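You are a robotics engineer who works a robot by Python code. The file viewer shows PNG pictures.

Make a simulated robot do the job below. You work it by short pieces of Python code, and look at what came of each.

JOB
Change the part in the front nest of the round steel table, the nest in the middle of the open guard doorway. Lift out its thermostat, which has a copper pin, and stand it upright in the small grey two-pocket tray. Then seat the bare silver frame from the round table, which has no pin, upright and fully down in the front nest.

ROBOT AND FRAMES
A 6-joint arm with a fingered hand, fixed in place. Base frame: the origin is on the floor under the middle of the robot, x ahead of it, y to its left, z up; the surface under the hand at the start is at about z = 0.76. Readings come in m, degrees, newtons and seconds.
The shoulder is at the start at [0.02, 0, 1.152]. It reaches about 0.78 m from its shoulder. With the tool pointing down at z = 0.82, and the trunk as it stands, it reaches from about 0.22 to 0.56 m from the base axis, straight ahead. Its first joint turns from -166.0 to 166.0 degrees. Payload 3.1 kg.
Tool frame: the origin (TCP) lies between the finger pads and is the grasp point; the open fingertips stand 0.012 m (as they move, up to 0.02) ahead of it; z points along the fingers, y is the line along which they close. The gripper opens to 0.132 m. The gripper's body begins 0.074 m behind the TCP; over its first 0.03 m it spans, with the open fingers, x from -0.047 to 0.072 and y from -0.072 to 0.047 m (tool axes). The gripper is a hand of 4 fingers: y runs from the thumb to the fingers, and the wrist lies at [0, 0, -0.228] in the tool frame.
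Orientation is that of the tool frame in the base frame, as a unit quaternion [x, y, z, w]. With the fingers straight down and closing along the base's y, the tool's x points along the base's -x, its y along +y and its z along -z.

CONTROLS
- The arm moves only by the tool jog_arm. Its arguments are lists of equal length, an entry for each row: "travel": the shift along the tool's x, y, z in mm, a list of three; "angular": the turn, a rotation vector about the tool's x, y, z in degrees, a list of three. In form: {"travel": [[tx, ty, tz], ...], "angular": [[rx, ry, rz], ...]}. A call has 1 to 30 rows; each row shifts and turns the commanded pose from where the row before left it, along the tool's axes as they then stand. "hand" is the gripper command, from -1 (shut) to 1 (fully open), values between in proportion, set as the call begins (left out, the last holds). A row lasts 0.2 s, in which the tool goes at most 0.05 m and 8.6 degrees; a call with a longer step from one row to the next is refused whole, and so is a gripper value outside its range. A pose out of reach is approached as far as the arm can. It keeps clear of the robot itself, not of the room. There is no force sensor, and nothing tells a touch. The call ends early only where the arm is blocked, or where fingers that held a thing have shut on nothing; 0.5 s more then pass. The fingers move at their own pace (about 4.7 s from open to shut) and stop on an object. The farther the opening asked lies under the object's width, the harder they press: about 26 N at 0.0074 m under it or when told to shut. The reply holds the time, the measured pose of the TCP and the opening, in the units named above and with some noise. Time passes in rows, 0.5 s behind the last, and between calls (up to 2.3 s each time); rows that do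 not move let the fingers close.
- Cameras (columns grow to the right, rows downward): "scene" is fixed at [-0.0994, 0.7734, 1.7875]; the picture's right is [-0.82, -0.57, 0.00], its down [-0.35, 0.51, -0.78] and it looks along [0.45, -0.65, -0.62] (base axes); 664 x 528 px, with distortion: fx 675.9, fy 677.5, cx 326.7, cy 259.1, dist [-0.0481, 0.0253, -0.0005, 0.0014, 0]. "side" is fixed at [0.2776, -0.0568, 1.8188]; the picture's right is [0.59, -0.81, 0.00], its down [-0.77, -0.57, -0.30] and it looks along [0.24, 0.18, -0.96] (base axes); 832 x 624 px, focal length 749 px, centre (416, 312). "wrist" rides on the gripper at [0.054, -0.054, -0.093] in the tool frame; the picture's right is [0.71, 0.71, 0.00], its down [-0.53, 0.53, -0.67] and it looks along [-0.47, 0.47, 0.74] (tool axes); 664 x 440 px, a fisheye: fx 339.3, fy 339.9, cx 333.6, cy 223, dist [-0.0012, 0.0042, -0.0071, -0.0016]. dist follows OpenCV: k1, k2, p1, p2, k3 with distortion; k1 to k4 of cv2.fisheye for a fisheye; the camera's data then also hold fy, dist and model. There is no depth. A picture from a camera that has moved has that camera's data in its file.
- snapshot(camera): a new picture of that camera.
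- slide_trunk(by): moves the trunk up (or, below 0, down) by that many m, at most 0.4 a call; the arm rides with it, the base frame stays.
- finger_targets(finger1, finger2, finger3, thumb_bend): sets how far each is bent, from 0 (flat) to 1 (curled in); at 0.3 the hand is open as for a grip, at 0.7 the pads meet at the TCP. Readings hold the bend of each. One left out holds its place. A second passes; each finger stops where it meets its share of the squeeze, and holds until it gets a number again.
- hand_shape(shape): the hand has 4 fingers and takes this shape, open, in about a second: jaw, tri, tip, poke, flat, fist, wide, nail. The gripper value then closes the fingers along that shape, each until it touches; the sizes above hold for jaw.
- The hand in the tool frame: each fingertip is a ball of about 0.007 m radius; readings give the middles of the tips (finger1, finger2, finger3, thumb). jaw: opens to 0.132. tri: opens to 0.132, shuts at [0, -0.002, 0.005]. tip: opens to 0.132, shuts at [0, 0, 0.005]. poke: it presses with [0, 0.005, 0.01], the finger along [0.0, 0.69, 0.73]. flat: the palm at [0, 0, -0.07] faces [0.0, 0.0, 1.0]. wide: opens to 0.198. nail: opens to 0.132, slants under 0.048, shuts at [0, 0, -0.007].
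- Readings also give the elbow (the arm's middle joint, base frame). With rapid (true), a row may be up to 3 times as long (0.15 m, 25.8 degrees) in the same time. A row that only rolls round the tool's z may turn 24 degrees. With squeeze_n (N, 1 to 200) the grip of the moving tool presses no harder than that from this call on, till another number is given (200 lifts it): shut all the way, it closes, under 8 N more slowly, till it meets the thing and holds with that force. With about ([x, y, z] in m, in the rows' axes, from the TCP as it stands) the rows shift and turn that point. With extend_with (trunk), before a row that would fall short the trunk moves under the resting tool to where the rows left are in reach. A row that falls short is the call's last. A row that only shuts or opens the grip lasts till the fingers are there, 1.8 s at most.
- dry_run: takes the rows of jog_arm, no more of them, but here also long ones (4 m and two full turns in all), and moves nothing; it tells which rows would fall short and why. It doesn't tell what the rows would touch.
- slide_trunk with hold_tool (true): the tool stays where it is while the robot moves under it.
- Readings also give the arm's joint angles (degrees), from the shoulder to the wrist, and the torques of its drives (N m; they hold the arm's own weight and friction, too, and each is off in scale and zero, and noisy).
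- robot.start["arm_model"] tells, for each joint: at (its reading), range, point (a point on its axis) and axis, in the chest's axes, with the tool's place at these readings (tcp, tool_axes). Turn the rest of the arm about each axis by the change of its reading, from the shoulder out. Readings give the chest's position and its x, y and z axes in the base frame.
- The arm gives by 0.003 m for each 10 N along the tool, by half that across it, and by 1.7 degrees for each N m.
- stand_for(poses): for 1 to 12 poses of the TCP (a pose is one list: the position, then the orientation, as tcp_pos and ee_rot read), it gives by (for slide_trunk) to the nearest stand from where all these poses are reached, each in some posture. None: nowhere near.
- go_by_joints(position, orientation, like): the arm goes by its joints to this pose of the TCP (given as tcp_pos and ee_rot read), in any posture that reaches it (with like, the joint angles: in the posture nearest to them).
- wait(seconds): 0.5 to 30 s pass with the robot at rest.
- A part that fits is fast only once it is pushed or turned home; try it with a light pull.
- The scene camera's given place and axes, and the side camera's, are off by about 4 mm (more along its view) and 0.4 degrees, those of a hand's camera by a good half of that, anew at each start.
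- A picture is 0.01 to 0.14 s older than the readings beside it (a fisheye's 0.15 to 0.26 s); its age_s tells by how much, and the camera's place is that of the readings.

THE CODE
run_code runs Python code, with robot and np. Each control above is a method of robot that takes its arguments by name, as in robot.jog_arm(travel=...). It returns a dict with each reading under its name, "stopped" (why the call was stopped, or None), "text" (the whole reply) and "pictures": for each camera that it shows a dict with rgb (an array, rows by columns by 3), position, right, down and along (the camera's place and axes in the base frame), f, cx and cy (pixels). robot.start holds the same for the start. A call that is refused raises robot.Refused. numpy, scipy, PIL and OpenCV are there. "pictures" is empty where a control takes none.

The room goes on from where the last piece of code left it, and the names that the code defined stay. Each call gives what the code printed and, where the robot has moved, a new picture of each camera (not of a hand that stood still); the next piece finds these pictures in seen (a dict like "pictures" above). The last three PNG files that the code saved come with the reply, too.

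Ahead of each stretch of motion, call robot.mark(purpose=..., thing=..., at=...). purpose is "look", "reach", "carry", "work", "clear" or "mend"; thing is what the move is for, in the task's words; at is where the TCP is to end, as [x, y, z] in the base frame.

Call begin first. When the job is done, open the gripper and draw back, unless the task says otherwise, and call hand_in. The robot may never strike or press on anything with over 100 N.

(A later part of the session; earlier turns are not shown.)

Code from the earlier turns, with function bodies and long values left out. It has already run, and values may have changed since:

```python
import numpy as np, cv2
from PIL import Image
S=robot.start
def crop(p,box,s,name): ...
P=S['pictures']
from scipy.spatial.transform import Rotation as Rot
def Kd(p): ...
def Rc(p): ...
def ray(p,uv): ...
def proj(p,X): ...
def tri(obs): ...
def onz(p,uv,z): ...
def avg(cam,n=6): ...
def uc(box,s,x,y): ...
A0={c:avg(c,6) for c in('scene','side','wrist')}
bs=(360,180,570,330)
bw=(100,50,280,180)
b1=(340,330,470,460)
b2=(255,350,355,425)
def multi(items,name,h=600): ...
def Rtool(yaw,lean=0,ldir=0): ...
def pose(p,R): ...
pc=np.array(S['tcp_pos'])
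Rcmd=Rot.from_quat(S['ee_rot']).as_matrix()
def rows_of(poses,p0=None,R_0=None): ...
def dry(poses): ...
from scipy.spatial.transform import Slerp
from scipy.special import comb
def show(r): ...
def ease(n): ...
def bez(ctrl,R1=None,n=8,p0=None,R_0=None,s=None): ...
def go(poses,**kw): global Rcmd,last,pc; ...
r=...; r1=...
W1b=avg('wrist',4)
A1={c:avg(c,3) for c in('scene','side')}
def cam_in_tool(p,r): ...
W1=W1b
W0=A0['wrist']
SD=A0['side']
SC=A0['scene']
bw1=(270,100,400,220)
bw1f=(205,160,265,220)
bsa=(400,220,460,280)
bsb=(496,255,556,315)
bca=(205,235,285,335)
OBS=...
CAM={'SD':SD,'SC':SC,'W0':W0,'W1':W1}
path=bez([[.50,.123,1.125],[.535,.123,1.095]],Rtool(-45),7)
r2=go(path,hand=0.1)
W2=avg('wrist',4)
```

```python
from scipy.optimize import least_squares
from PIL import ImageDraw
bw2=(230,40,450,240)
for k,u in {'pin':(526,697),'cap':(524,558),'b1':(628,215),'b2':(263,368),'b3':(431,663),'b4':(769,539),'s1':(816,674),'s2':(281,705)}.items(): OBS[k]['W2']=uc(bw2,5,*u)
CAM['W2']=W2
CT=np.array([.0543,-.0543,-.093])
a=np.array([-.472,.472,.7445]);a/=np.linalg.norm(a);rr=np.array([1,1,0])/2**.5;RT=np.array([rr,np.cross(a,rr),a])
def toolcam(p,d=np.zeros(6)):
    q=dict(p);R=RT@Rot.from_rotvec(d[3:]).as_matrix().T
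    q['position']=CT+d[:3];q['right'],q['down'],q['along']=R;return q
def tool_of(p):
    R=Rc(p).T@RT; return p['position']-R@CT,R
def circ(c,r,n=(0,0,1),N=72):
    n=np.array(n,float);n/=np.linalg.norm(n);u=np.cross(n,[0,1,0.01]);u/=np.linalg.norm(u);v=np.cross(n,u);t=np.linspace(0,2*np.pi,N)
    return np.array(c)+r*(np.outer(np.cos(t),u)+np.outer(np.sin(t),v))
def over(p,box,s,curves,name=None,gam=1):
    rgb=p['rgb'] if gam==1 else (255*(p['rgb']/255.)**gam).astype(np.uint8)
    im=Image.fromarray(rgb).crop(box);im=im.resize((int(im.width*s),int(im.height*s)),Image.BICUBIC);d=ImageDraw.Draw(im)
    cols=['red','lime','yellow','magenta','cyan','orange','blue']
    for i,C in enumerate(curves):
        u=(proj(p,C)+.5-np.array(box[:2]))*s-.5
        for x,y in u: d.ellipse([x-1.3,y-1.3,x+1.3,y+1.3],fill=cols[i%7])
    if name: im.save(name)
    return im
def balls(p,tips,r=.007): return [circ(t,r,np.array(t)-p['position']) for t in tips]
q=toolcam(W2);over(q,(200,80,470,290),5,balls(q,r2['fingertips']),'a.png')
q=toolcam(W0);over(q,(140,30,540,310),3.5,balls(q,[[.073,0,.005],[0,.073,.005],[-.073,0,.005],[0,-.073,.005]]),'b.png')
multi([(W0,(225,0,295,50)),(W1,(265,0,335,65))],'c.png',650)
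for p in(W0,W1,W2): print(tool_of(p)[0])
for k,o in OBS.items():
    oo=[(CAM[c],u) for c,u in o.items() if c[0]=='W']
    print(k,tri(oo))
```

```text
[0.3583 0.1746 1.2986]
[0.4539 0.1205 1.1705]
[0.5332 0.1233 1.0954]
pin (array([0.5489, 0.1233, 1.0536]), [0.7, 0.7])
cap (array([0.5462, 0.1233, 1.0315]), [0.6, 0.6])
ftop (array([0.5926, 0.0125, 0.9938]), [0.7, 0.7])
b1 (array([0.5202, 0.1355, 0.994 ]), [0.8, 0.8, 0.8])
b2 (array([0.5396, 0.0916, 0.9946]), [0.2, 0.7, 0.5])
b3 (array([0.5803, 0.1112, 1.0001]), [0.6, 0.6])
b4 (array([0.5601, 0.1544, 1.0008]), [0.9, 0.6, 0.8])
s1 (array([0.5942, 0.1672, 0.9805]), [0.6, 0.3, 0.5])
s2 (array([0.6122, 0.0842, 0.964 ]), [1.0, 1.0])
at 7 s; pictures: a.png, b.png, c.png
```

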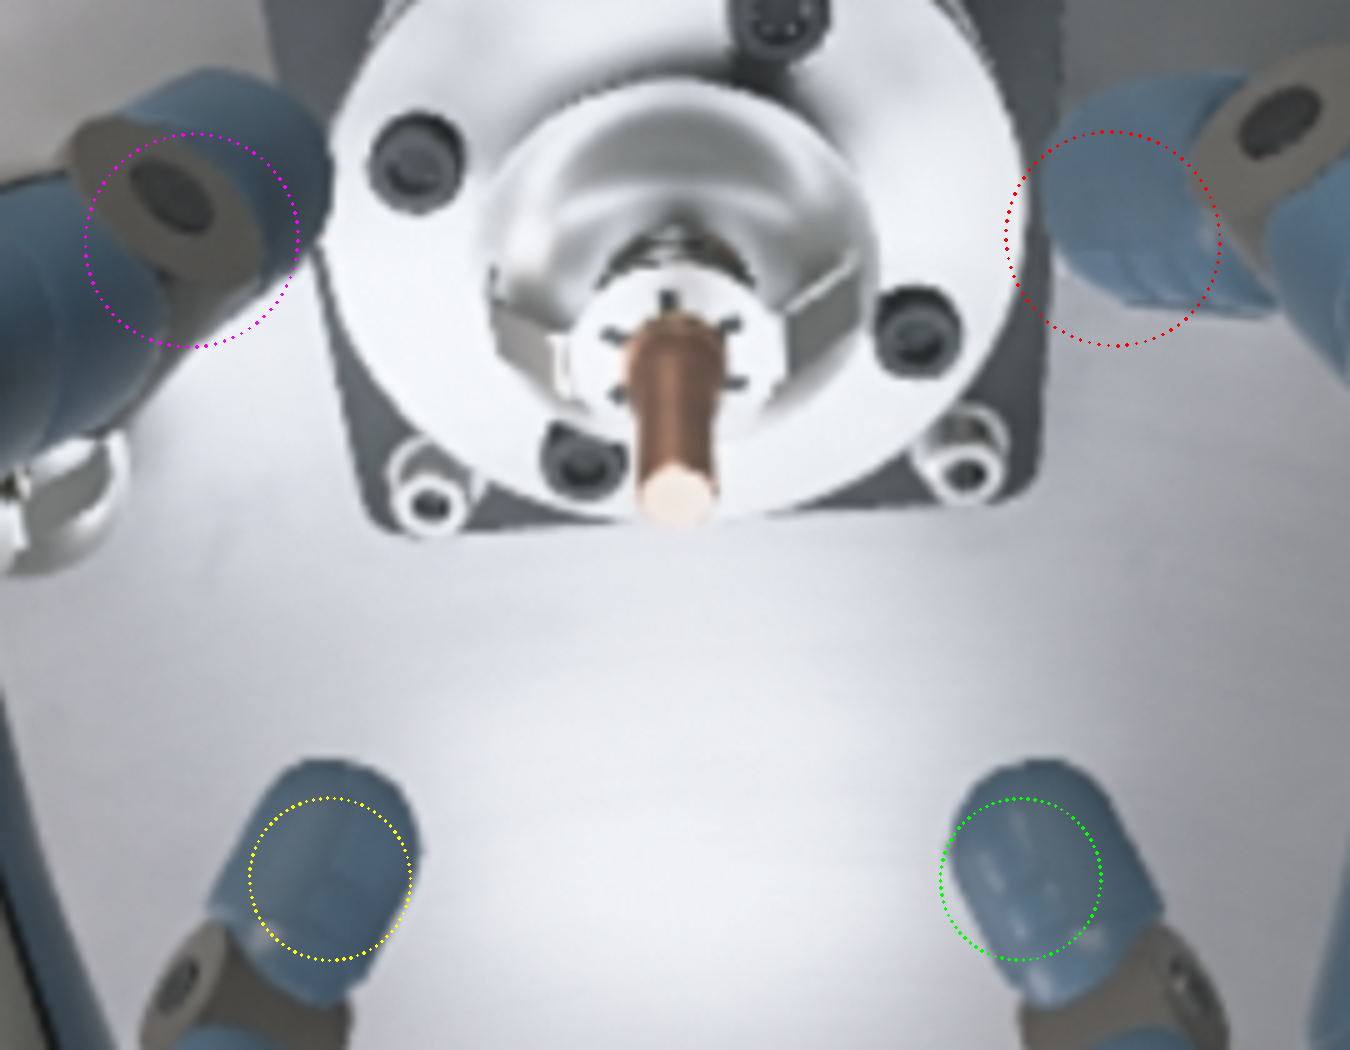

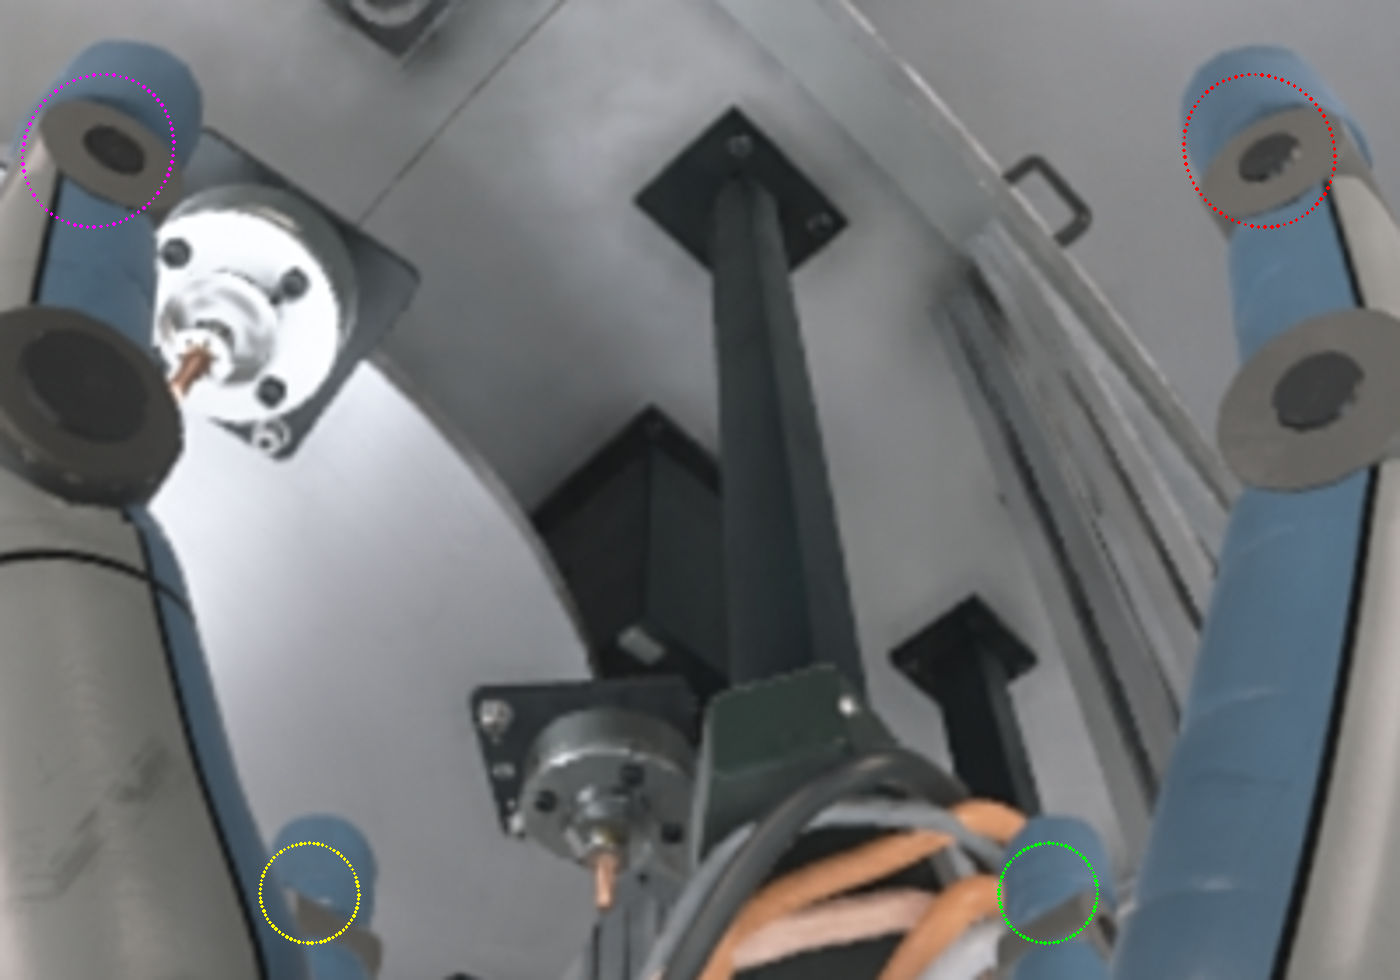

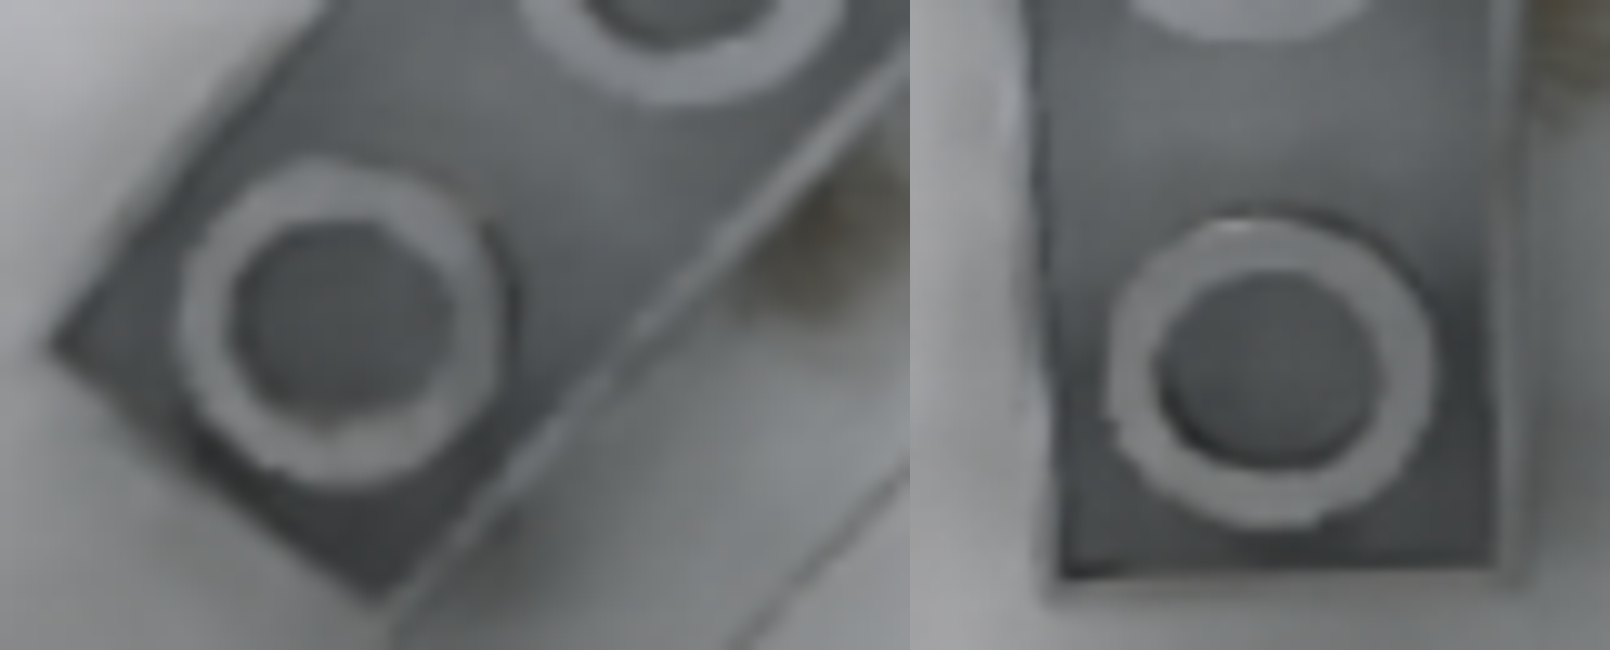

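```python
def grid(items,name,cell=350,cols=4,half=14):
    rows=(len(items)+cols-1)//cols;o=Image.new('RGB',(cell*cols,cell*rows));s=cell/(2*half)
    for i,(lab,p,uv) in enumerate(items):
        x0,y0=int(round(uv[0]))-half,int(round(uv[1]))-half
        im=Image.fromarray(p['rgb']).crop((x0,y0,x0+2*half,y0+2*half)).resize((cell,cell),Image.BICUBIC);d=ImageDraw.Draw(im)
        x,y=(uv[0]-x0+.5)*s-.5,(uv[1]-y0+.5)*s-.5
        d.line([x-8,y,x+8,y],fill='red');d.line([x,y-8,x,y+8],fill='red');d.text((4,4),'%s %.1f %.1f'%(lab,uv[0],uv[1]),fill='lime')
        o.paste(im,((i%cols)*cell,(i//cols)*cell))
    o.save(name)
OBS['far']={'SD':uc(b1,8,625,343),'SC':uc(b2,10,349,264),'W0':uc((225,0),13,341,322),'W1':uc((265,0),10,1271-910,371)}
OBS['near']={'SD':uc(b1,8,379,666),'SC':uc(b2,10,647,410)}
# table screws, pin and screws of nest 8, screw of nest 2
cand={'t1':(onz(SD,(557,79),.975)),'t2':onz(SD,(645,57),.975),'p8':onz(SD,(281,39),1.058),'s81':onz(SD,(339,101),.975),'s82':onz(SD,(328,46),.975),'s21':onz(SD,(635,268),.975),'b21':onz(SD,(661.5,289),1.003)}
items=[]
for k,X in cand.items():
    for c in('SD','W0','W1','W2'): items.append((k+' '+c,CAM[c],proj(CAM[c],X)[0]))
grid(items[:12],'a.png');grid(items[12:],'b.png')
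```

```text
at 7 s; pictures: a.png, b.png
```

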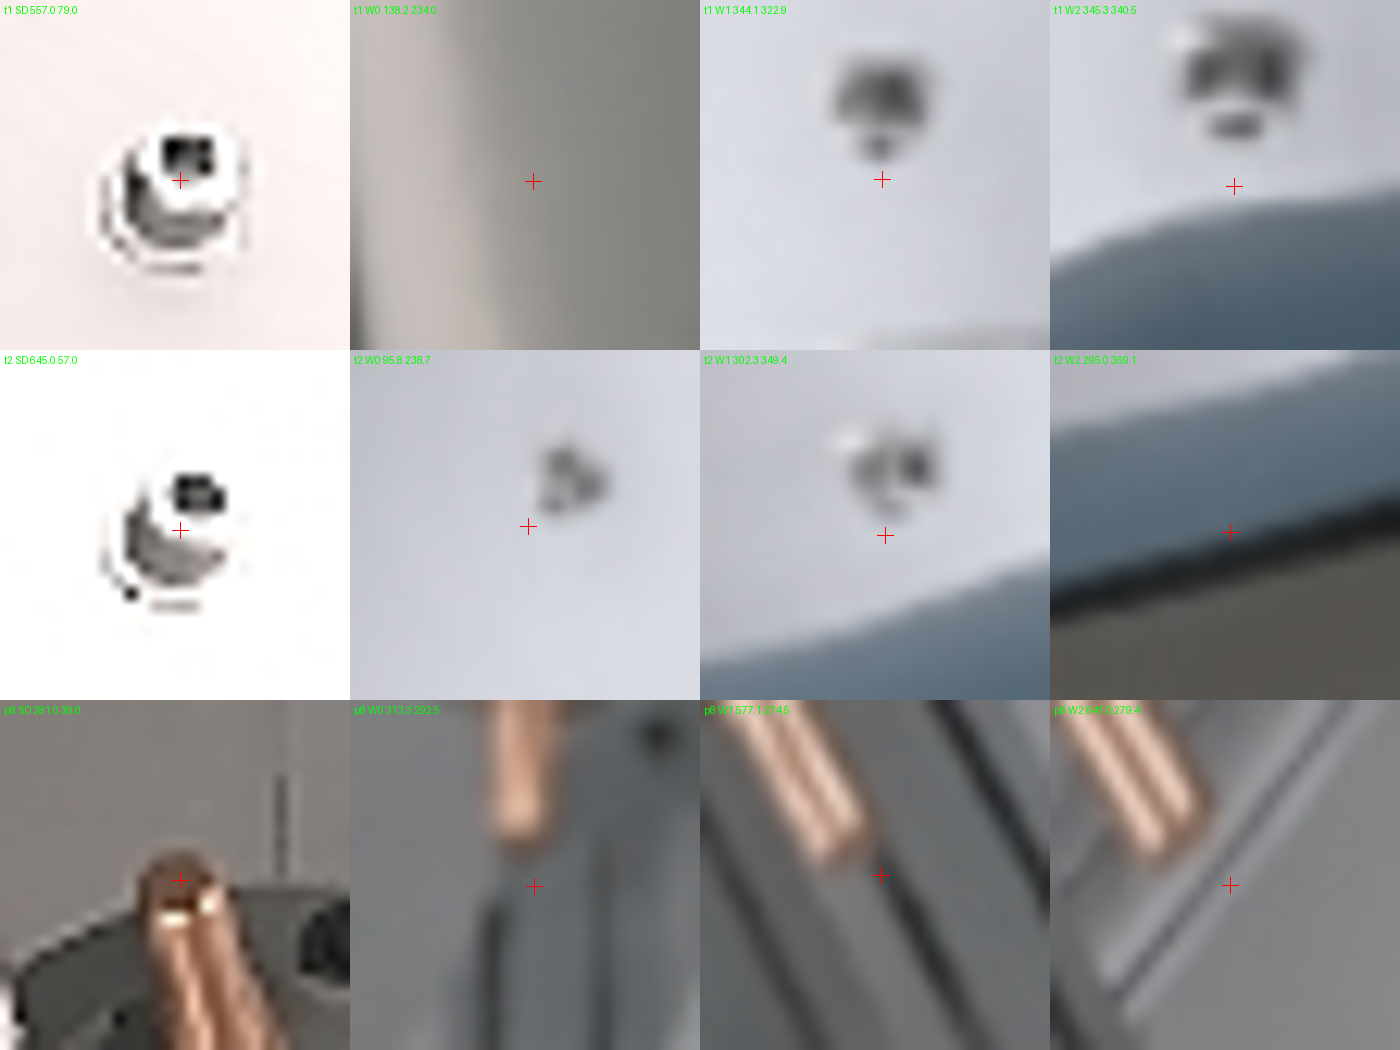

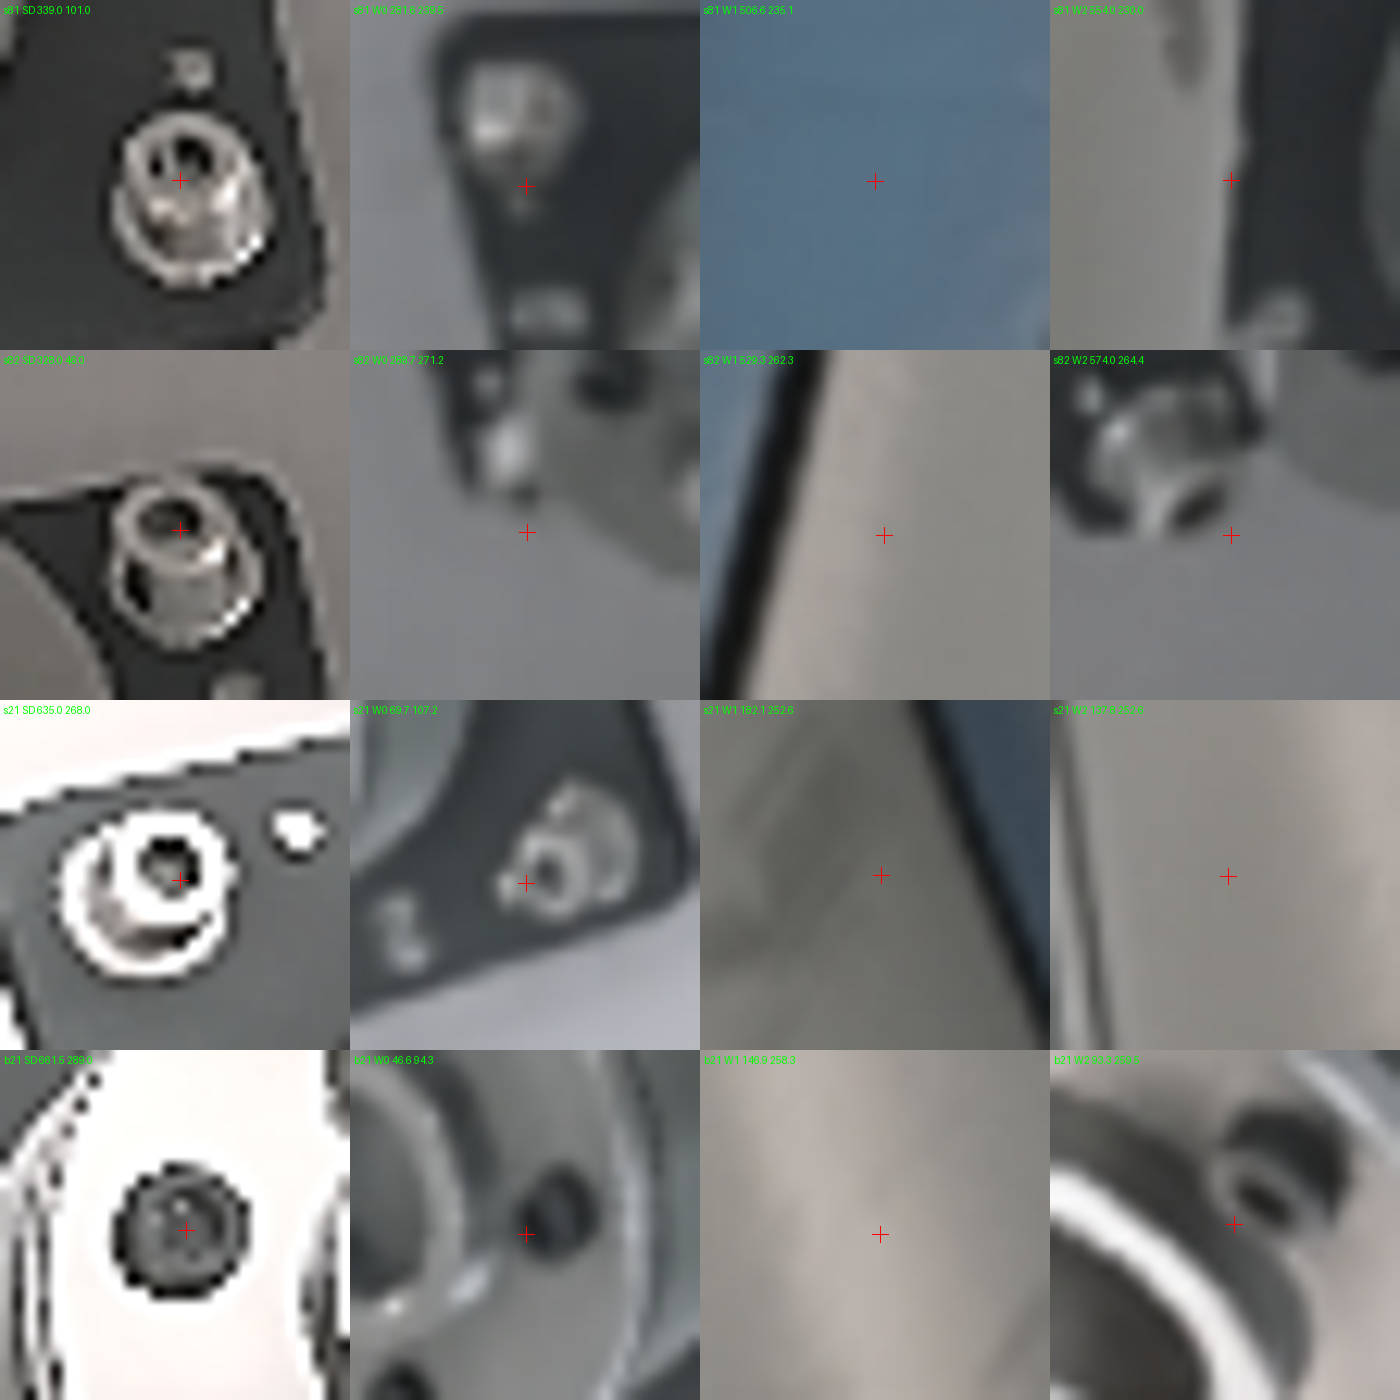

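```python
def pick(items,x,y,cell=350,cols=4,half=14):
    i=int(y//cell)*cols+int(x//cell);lab,p,uv=items[i];s=cell/(2*half)
    x0,y0=int(round(uv[0]))-half,int(round(uv[1]))-half
    k,c=lab.split();OBS.setdefault(k,{})[c]=uc((x0,y0),s,x%cell,y%cell)
for xy in[(187,157),(879,146),(1236,127),(198,495),(552,503),(888,508),(177,884),(520,842),(843,850),(1183,838)]: pick(items[:12],*xy)
for xy in[(181,161),(171,522),(1200,508),(169,866),(547,873),(189,1224),(549,1220),(1263,1194)]: pick(items[12:],*xy)
TIP=[([uc((200,80),5,*u) for u in[(1158,188),(1036,846),(335,845),(219,183)]],0.0425),
     ([uc((140,30),3.5,*u) for u in[(1261,125),(1056,869),(324,868),(122,121)]],0.0725)]
DIRS=np.array([[1,0,0],[0,1,0],[-1,0,0],[0,-1,0.]])
def mk(p,pos,R):
    q=dict(p);q['position']=pos;q['right'],q['down'],q['along']=R;return q
def wcam(p,m,e=np.zeros(6),tp=None):
    t,R=tool_of(p) if tp is None else tp;t=t+e[:3];R=Rot.from_rotvec(e[3:]).as_matrix()@R
    q=toolcam(p,m);return mk(p,t+R@q['position'],Rc(q)@R.T)
def fcam(p,e): return mk(p,p['position']+e[:3],Rc(p)@Rot.from_rotvec(e[3:]).as_matrix().T)
def bundle(usetips=True,extra=None,verbose=True):
    cn=list(CAM);pn=list(OBS)
    X0=np.array([tri([(CAM[c],u) for c,u in OBS[k].items()])[0] for k in pn])
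    nt=2*len(TIP)
    def un(x):
        m=x[:6];E=x[6:6+6*len(cn)].reshape(-1,6);T=x[6+6*len(cn):6+6*len(cn)+nt].reshape(-1,2);X=X0+x[6+6*len(cn)+nt:].reshape(-1,3)
        C={c:(wcam(CAM[c],m,E[i]) if c[0]=='W' else fcam(CAM[c],E[i])) for i,c in enumerate(cn)}
        return m,E,T,dict(zip(pn,X)),C
    def f(x):
        m,E,T,X,C=un(x);res=[m[:3]/.0025,m[3:]/np.radians(.25)]
        for i,c in enumerate(cn):
            res+=[E[i,:3]/(.0006 if c[0]=='W' else .005),E[i,3:]/np.radians(.1 if c[0]=='W' else .4)]
            ks=[k for k in pn if c in OBS[k]]
            if ks: res.append(((proj(C[c],[X[k] for k in ks])-np.array([OBS[k][c] for k in ks]))/.4).ravel())
        q=toolcam(W0,m)
        for (uv,rho),t in zip(TIP,T):
            res.append(t/.001)
            if usetips: res.append(((proj(q,DIRS*(rho+t[0])+[0,0,.005+t[1]])-np.array(uv))/1.5).ravel())
        B=np.array([X['b%d'%i] for i in(1,2,3,4)]);c=B.mean(0)
        res+=[(B[:,2]-c[2])/.0002,(X['pin']-c)[:2]/.0007,(X['cap']-X['pin'])[:2]/.0002,[(X['b21'][2]-c[2])/.0003,(X['p8'][2]-X['pin'][2])/.0003,(X['t1'][2]-X['t2'][2])/.0003]]
        res+=[[(X[k][2]-X['s1'][2])/.0003 for k in('s2','s81','s82','s21') if k in X]]
        d=B-c;res+=[(np.array([-d[i,1],d[i,0]])-d[(i+1)%4,:2])/.0002 for i in range(4)]
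        if extra: res+=extra(X,C,m)
        return np.concatenate(res)
    o=least_squares(f,np.zeros(6+6*len(cn)+nt+X0.size),x_scale=.001,loss='soft_l1',f_scale=2)
    m,E,T,X,C=un(o.x);sd=np.sqrt(np.diag(np.linalg.inv(o.jac.T@o.jac)))
    if verbose:
        print('cost',o.cost,'dof',len(o.fun)-len(o.x),'mount',m[:3]*1000,np.degrees(m[3:]),'sd',sd[:3]*1000,'tips',T.ravel()*1000)
        for c,e in zip(cn,E): print(' ',c,(e[:3]*1000).round(1),np.degrees(e[3:]).round(2))
        for k,s_ in zip(pn,sd[6+6*len(cn)+nt:].reshape(-1,3)): print(' ',k,X[k],(s_*1000).round(1))
        print(' nest',np.mean([X['b%d'%i] for i in(1,2,3,4)],0))
    return m,X,C
OBS.pop('s81')
m_,X_,C_=bundle(False)
MNT,XW,CC=bundle(True)
```

```text
cost 14.501373549408862 dof 87 mount [-0.3085  0.469  -0.8405] [ 0.1018 -0.111  -0.0734] sd [1.3605 1.2729 2.3331] tips [-0.  0.  0.  0.]
  SD [ 2.3 -1.8 -5.6] [-0.1  -0.04  0.17]
  SC [-1.8  2.9  1.6] [0.05 0.3  0.01]
  W0 [-0.   0.   0.2] [-0.02 -0.03 -0.04]
  W1 [ 0.3  0.7 -0.5] [-0.03  0.05  0.02]
  W2 [-0.2 -0.7  0.4] [ 0.04 -0.03  0.03]
  pin [0.5501 0.1231 1.0535] [1.6 1.5 2.8]
  cap [0.5501 0.1231 1.0267] [1.6 1.5 2.9]
  ftop [0.5982 0.0107 0.9889] [1.9 1.5 3.2]
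  b1 [0.519  0.1351 0.9996] [1.5 1.4 2.9]
  b2 [0.5382 0.0917 0.9996] [1.5 1.4 2.9]
  b3 [0.5816 0.1109 0.9996] [1.6 1.5 2.9]
  b4 [0.5623 0.1544 0.9996] [1.6 1.5 2.9]
  s1 [0.6019 0.1687 0.9717] [1.9 1.6 3.1]
  s2 [0.6077 0.085  0.9717] [1.8 1.6 3.1]
  far [0.4678 0.0756 0.7752] [1.6 1.6 4.1]
  near [0.3959 0.0751 0.7795] [1.6 1.6 4.1]
  t1 [0.8612 0.1387 0.965 ] [3.1 2.2 3.4]
  t2 [0.961  0.0635 0.965 ] [3.6 2.4 3.4]
  p8 [0.6472 0.4129 1.0535] [2.3 2.5 2.8]
  s82 [0.7161 0.4082 0.9717] [2.6 2.7 3.1]
  s21 [ 0.6909 -0.0815  0.9717] [2.3 1.8 3.1]
  b21 [ 0.6734 -0.1201  0.9996] [2.1 1.8 2.9]
 nest [0.5503 0.123  0.9996]
cost 16.679049062272227 dof 103 mount [-2.2319  0.8793 -2.5815] [ 0.1425 -0.091   0.0521] sd [0.5726 0.6272 1.1762] tips [0.8568 0.2893 0.0178 0.0291]
  SD [ 3.7 -1.9 -4.3] [-0.12 -0.03  0.05]
  SC [-1.   2.9  2.6] [ 0.01  0.24 -0.03]
  W0 [-0.1 -0.3  0.1] [-0.05 -0.02 -0.07]
  W1 [ 0.3  1.  -0.5] [-0.02  0.03  0.03]
  W2 [-0.3 -0.5  0.4] [ 0.04 -0.04  0.03]
  pin [0.5516 0.122  1.0552] [1.2 0.6 1.7]
  cap [0.5516 0.1219 1.0285] [1.2 0.6 1.9]
  ftop [0.5994 0.0095 0.9907] [1.5 0.9 2.2]
  b1 [0.5205 0.134  1.0014] [1.1 0.6 1.9]
  b2 [0.5396 0.0907 1.0014] [1.1 0.6 1.9]
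  b3 [0.5831 0.1098 1.0014] [1.3 0.7 1.9]
  b4 [0.5639 0.1533 1.0014] [1.2 0.7 1.9]
  s1 [0.6034 0.1675 0.9735] [1.5 0.8 2.1]
  s2 [0.609  0.0838 0.9735] [1.5 0.8 2.1]
  far [0.4691 0.0746 0.7771] [1.3 1.  3.2]
  near [0.3973 0.0742 0.7815] [1.3 1.1 3.2]
  t1 [0.8626 0.1369 0.9666] [2.7 1.2 2.5]
  t2 [0.9622 0.0615 0.9666] [3.2 1.5 2.5]
  p8 [0.6491 0.4113 1.0553] [1.8 1.6 1.7]
  s82 [0.7179 0.4064 0.9735] [2.2 1.8 2.1]
  s21 [ 0.6919 -0.0829  0.9735] [1.9 1.3 2.1]
  b21 [ 0.6743 -0.1213  1.0014] [1.7 1.4 1.9]
 nest [0.5518 0.1219 1.0014]
at 7 s; pictures: none, as the robot has not moved
```

```python
NEST=np.array([.5517,.1219])
def fitcirc(views,c0,r0,fix=None):
    def f(x):
        c=x[:3].copy()
        if fix is not None: c[:2]=fix
        return [ (np.linalg.norm(onz(p,u,c[2])[:2]-c[:2])-x[3])*1000 for p,us in views for u in us]
    o=least_squares(f,np.r_[c0,r0]);return o.x,np.abs(o.fun).max()
U=lambda box,s,l:[uc(box,s,*u) for u in l]
print('flange',fitcirc([(CC['W2'],U(bw2,5,[(525,277),(620,297),(730,460),(324,450),(420,303),(700,368)]))],[*NEST,1.005],.023,NEST))
print('cap',fitcirc([(CC['W2'],U(bw2,5,[(525,460),(419,555),(600,487),(452,487)]))],[*NEST,1.028],.011,NEST))
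print('pin',fitcirc([(CC['W2'],U(bw2,5,[(526,663),(487,697),(566,697),(526,731)]))],[*NEST,1.055],.004,NEST))
print('nest top',fitcirc([(CC['W2'],U(bw2,5,[(520,92),(878,400),(175,440),(620,712),(400,703),(220,255),(830,255)]))],[*NEST,.997],.044,NEST))
F=XW['ftop']
print('frame flange',fitcirc([(CC['W1'],U(bw1f,16,[(430,225),(132,470),(815,560),(660,305),(240,280),(180,700)])),(CC['SC'],U(bca,11,[(395,285),(668,285),(540,368),(450,350),(630,338)])),(CC['SD'],U(bsb,12,[(380,120),(600,330),(380,590),(140,420),(200,520)]))],[*F[:2],.97],.023))
print('frame cap',fitcirc([(CC['W1'],U(bw1f,16,[(390,578),(248,700),(430,852),(560,720),(500,615)])),(CC['SC'],U(bca,11,[(463,182),(590,180),(527,140)]))],F,.011))
ims=[over(CC['SC'],(235,240,275,280),17,[circ(F,.0115),circ([*F[:2],.970],.0235)]),over(CC['W1'],bw1f,11.33,[circ(F,.0115),circ([*F[:2],.970],.0235)])]
o=Image.new('RGB',(1360,680));o.paste(ims[0],(0,0));o.paste(ims[1],(680,0));o.save('a.png')
multi([(W2,(560,180,660,290)),(W2,(545,305,615,385))],'b.png',750)
crop(W2,(45,190,135,300),9,'c.png')
```

```text
flange (array([ 0.5517, -7.9502,  1.0056,  0.0247]), np.float64(0.5344953311694524))
cap (array([ 0.5517, -1.0512,  1.027 ,  0.0116]), np.float64(0.19483540745098527))
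pin (array([0.5517, 3.7122, 1.0553, 0.0039]), np.float64(0.28273619775430775))
nest top (array([0.5517, 3.5623, 0.9969, 0.0445]), np.float64(0.48807416823385547))
frame flange (array([0.5987, 0.0093, 0.9703, 0.0252]), np.float64(3.714772984930344))
frame cap (array([0.5988, 0.0099, 0.9912, 0.0114]), np.float64(0.732689549797258))
at 7 s; pictures: a.png, b.png, c.png
```

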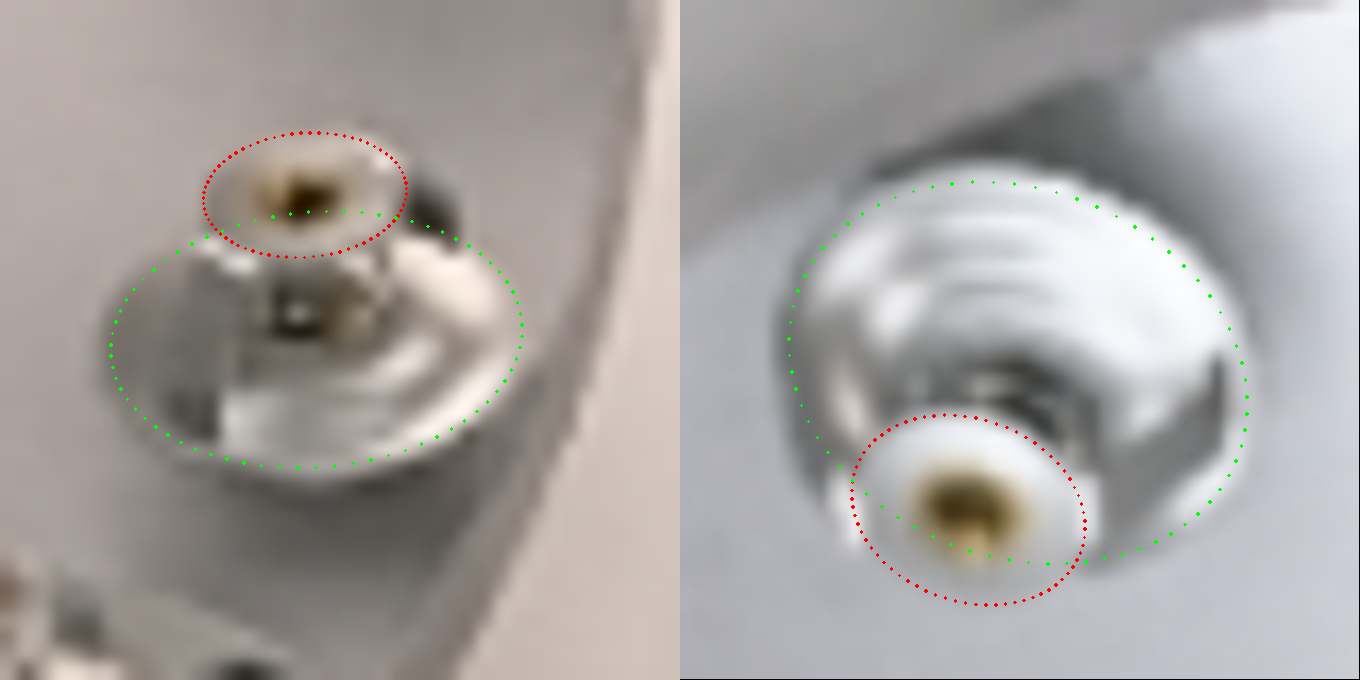

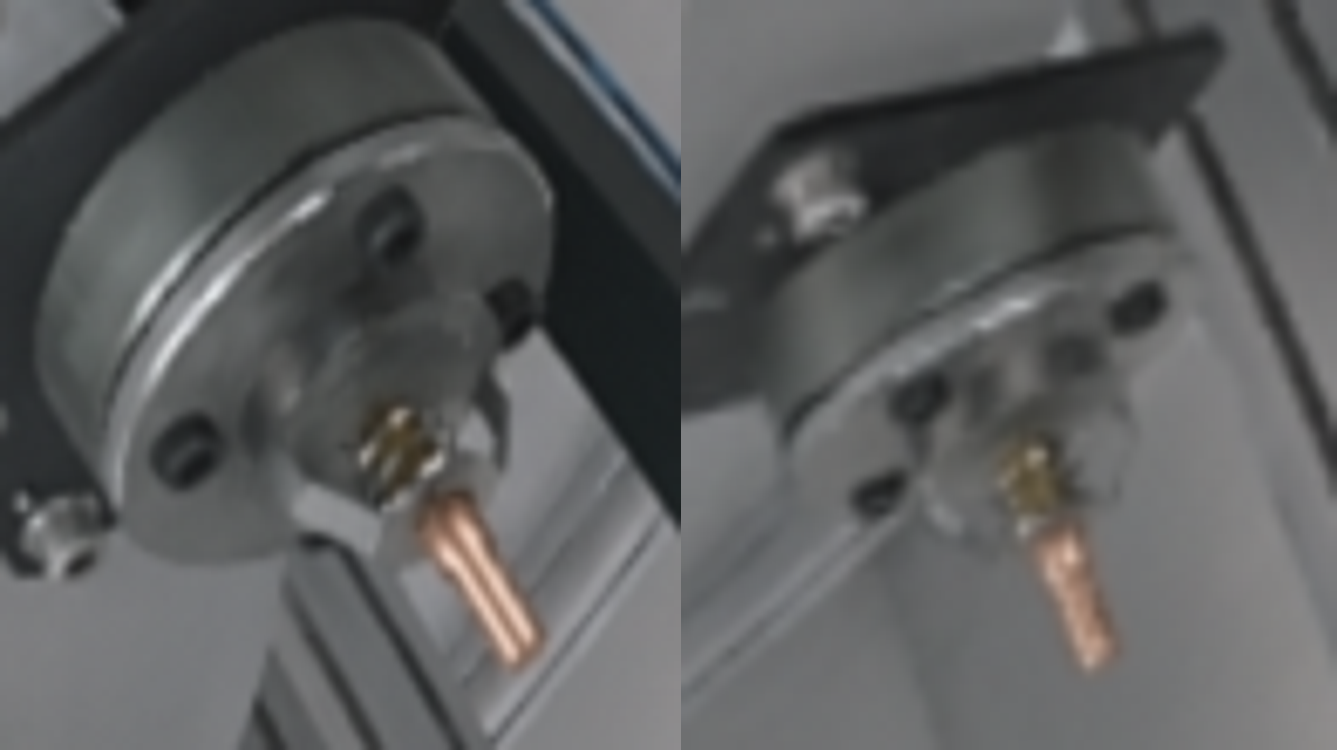

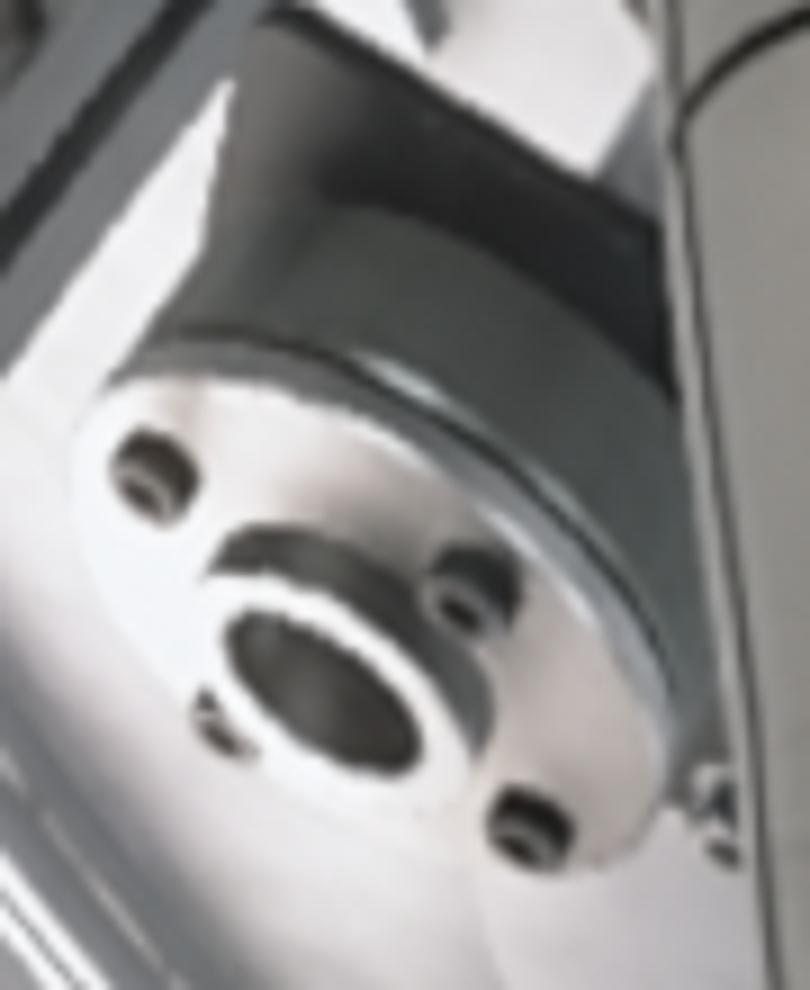

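```python
def sync(p):
    global pc,Rcmd
    pc,Rcmd=tool_of(p)
hv=lambda w: 2*w/.132-1
pc=np.array([.5331,.1229,1.0956])
RG=Rtool(-45,4,13)
G=np.array([*NEST,1.046])-RG[:,2]*.005
robot.mark(purpose='reach',thing='thermostat in the front nest',at=G.tolist())
path=bez([[G[0],G[1],1.085],[G[0],G[1],1.072],G],RG,8)
print(dry(path))
r3=go(path,hand=hv(.03))
```

```text
every row is in reach
fingertips at the last pose, as now bent (base frame): [[0.523, 0.151, 1.046], [0.582, 0.151, 1.05], [0.582, 0.092, 1.049], [0.522, 0.091, 1.045]]
stopped None | tcp [0.5524, 0.1224, 1.0526] cmd [0.5514 0.1218 1.051 ] | rot err [ 0.1   0.01 -0.07] | open 0.0287
 tips [[0.0215, 0.0001, 0.0053], [0.0006, 0.0216, 0.0051], [-0.0223, 0.0002, 0.0051], [-0.0007, -0.0209, 0.0051]] 
 q [-12.8, 64.6, 0.0, 45.0, 0.1, 66.4, -32.2] tq [-0.54, -18.6, -0.32, -3.34, -0.04, -0.09, 0.08] chest [0.0013, 0.0009, 1.2531]
at 9 s; pictures: scene, wrist, side
```

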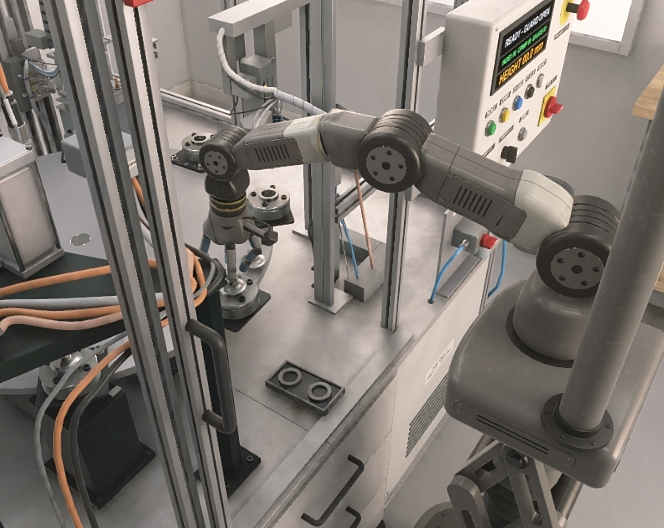

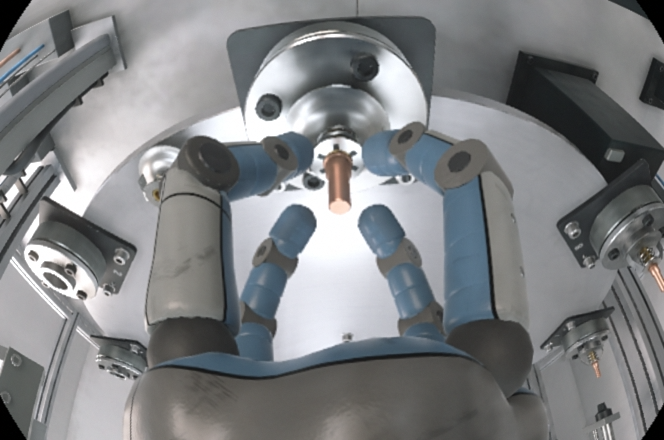

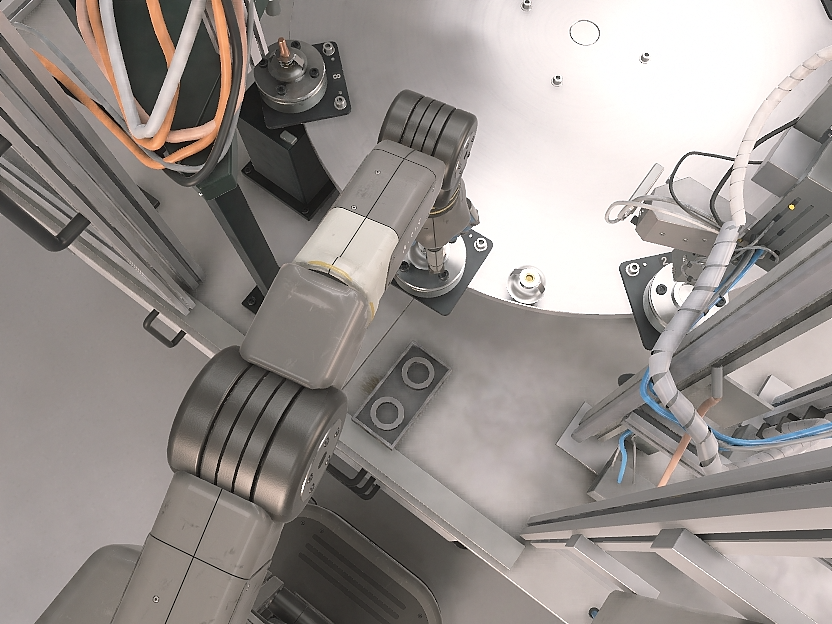

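```python
W3=avg('wrist',4);print(tool_of(W3)[0]);CAM['W3']=W3
q=wcam(W3,MNT);t,R=tool_of(W3)
over(q,(240,40,440,260),5,[circ([*NEST,1.0552],.004),circ([*NEST,1.028],.0115),circ([*NEST,1.0056],.025)]+balls(q,[t+R@np.array(x) for x in r3['fingertips']]),'a.png')
items=[(k+' W3',W3,proj(q,XW[k])[0]) for k in('pin','b1','b2','b3','s1','t1','s82','s21','b21','ftop')]
grid(items,'b.png')
```

```text
[0.5527 0.1219 1.0534]
at 9 s; pictures: a.png, b.png
```

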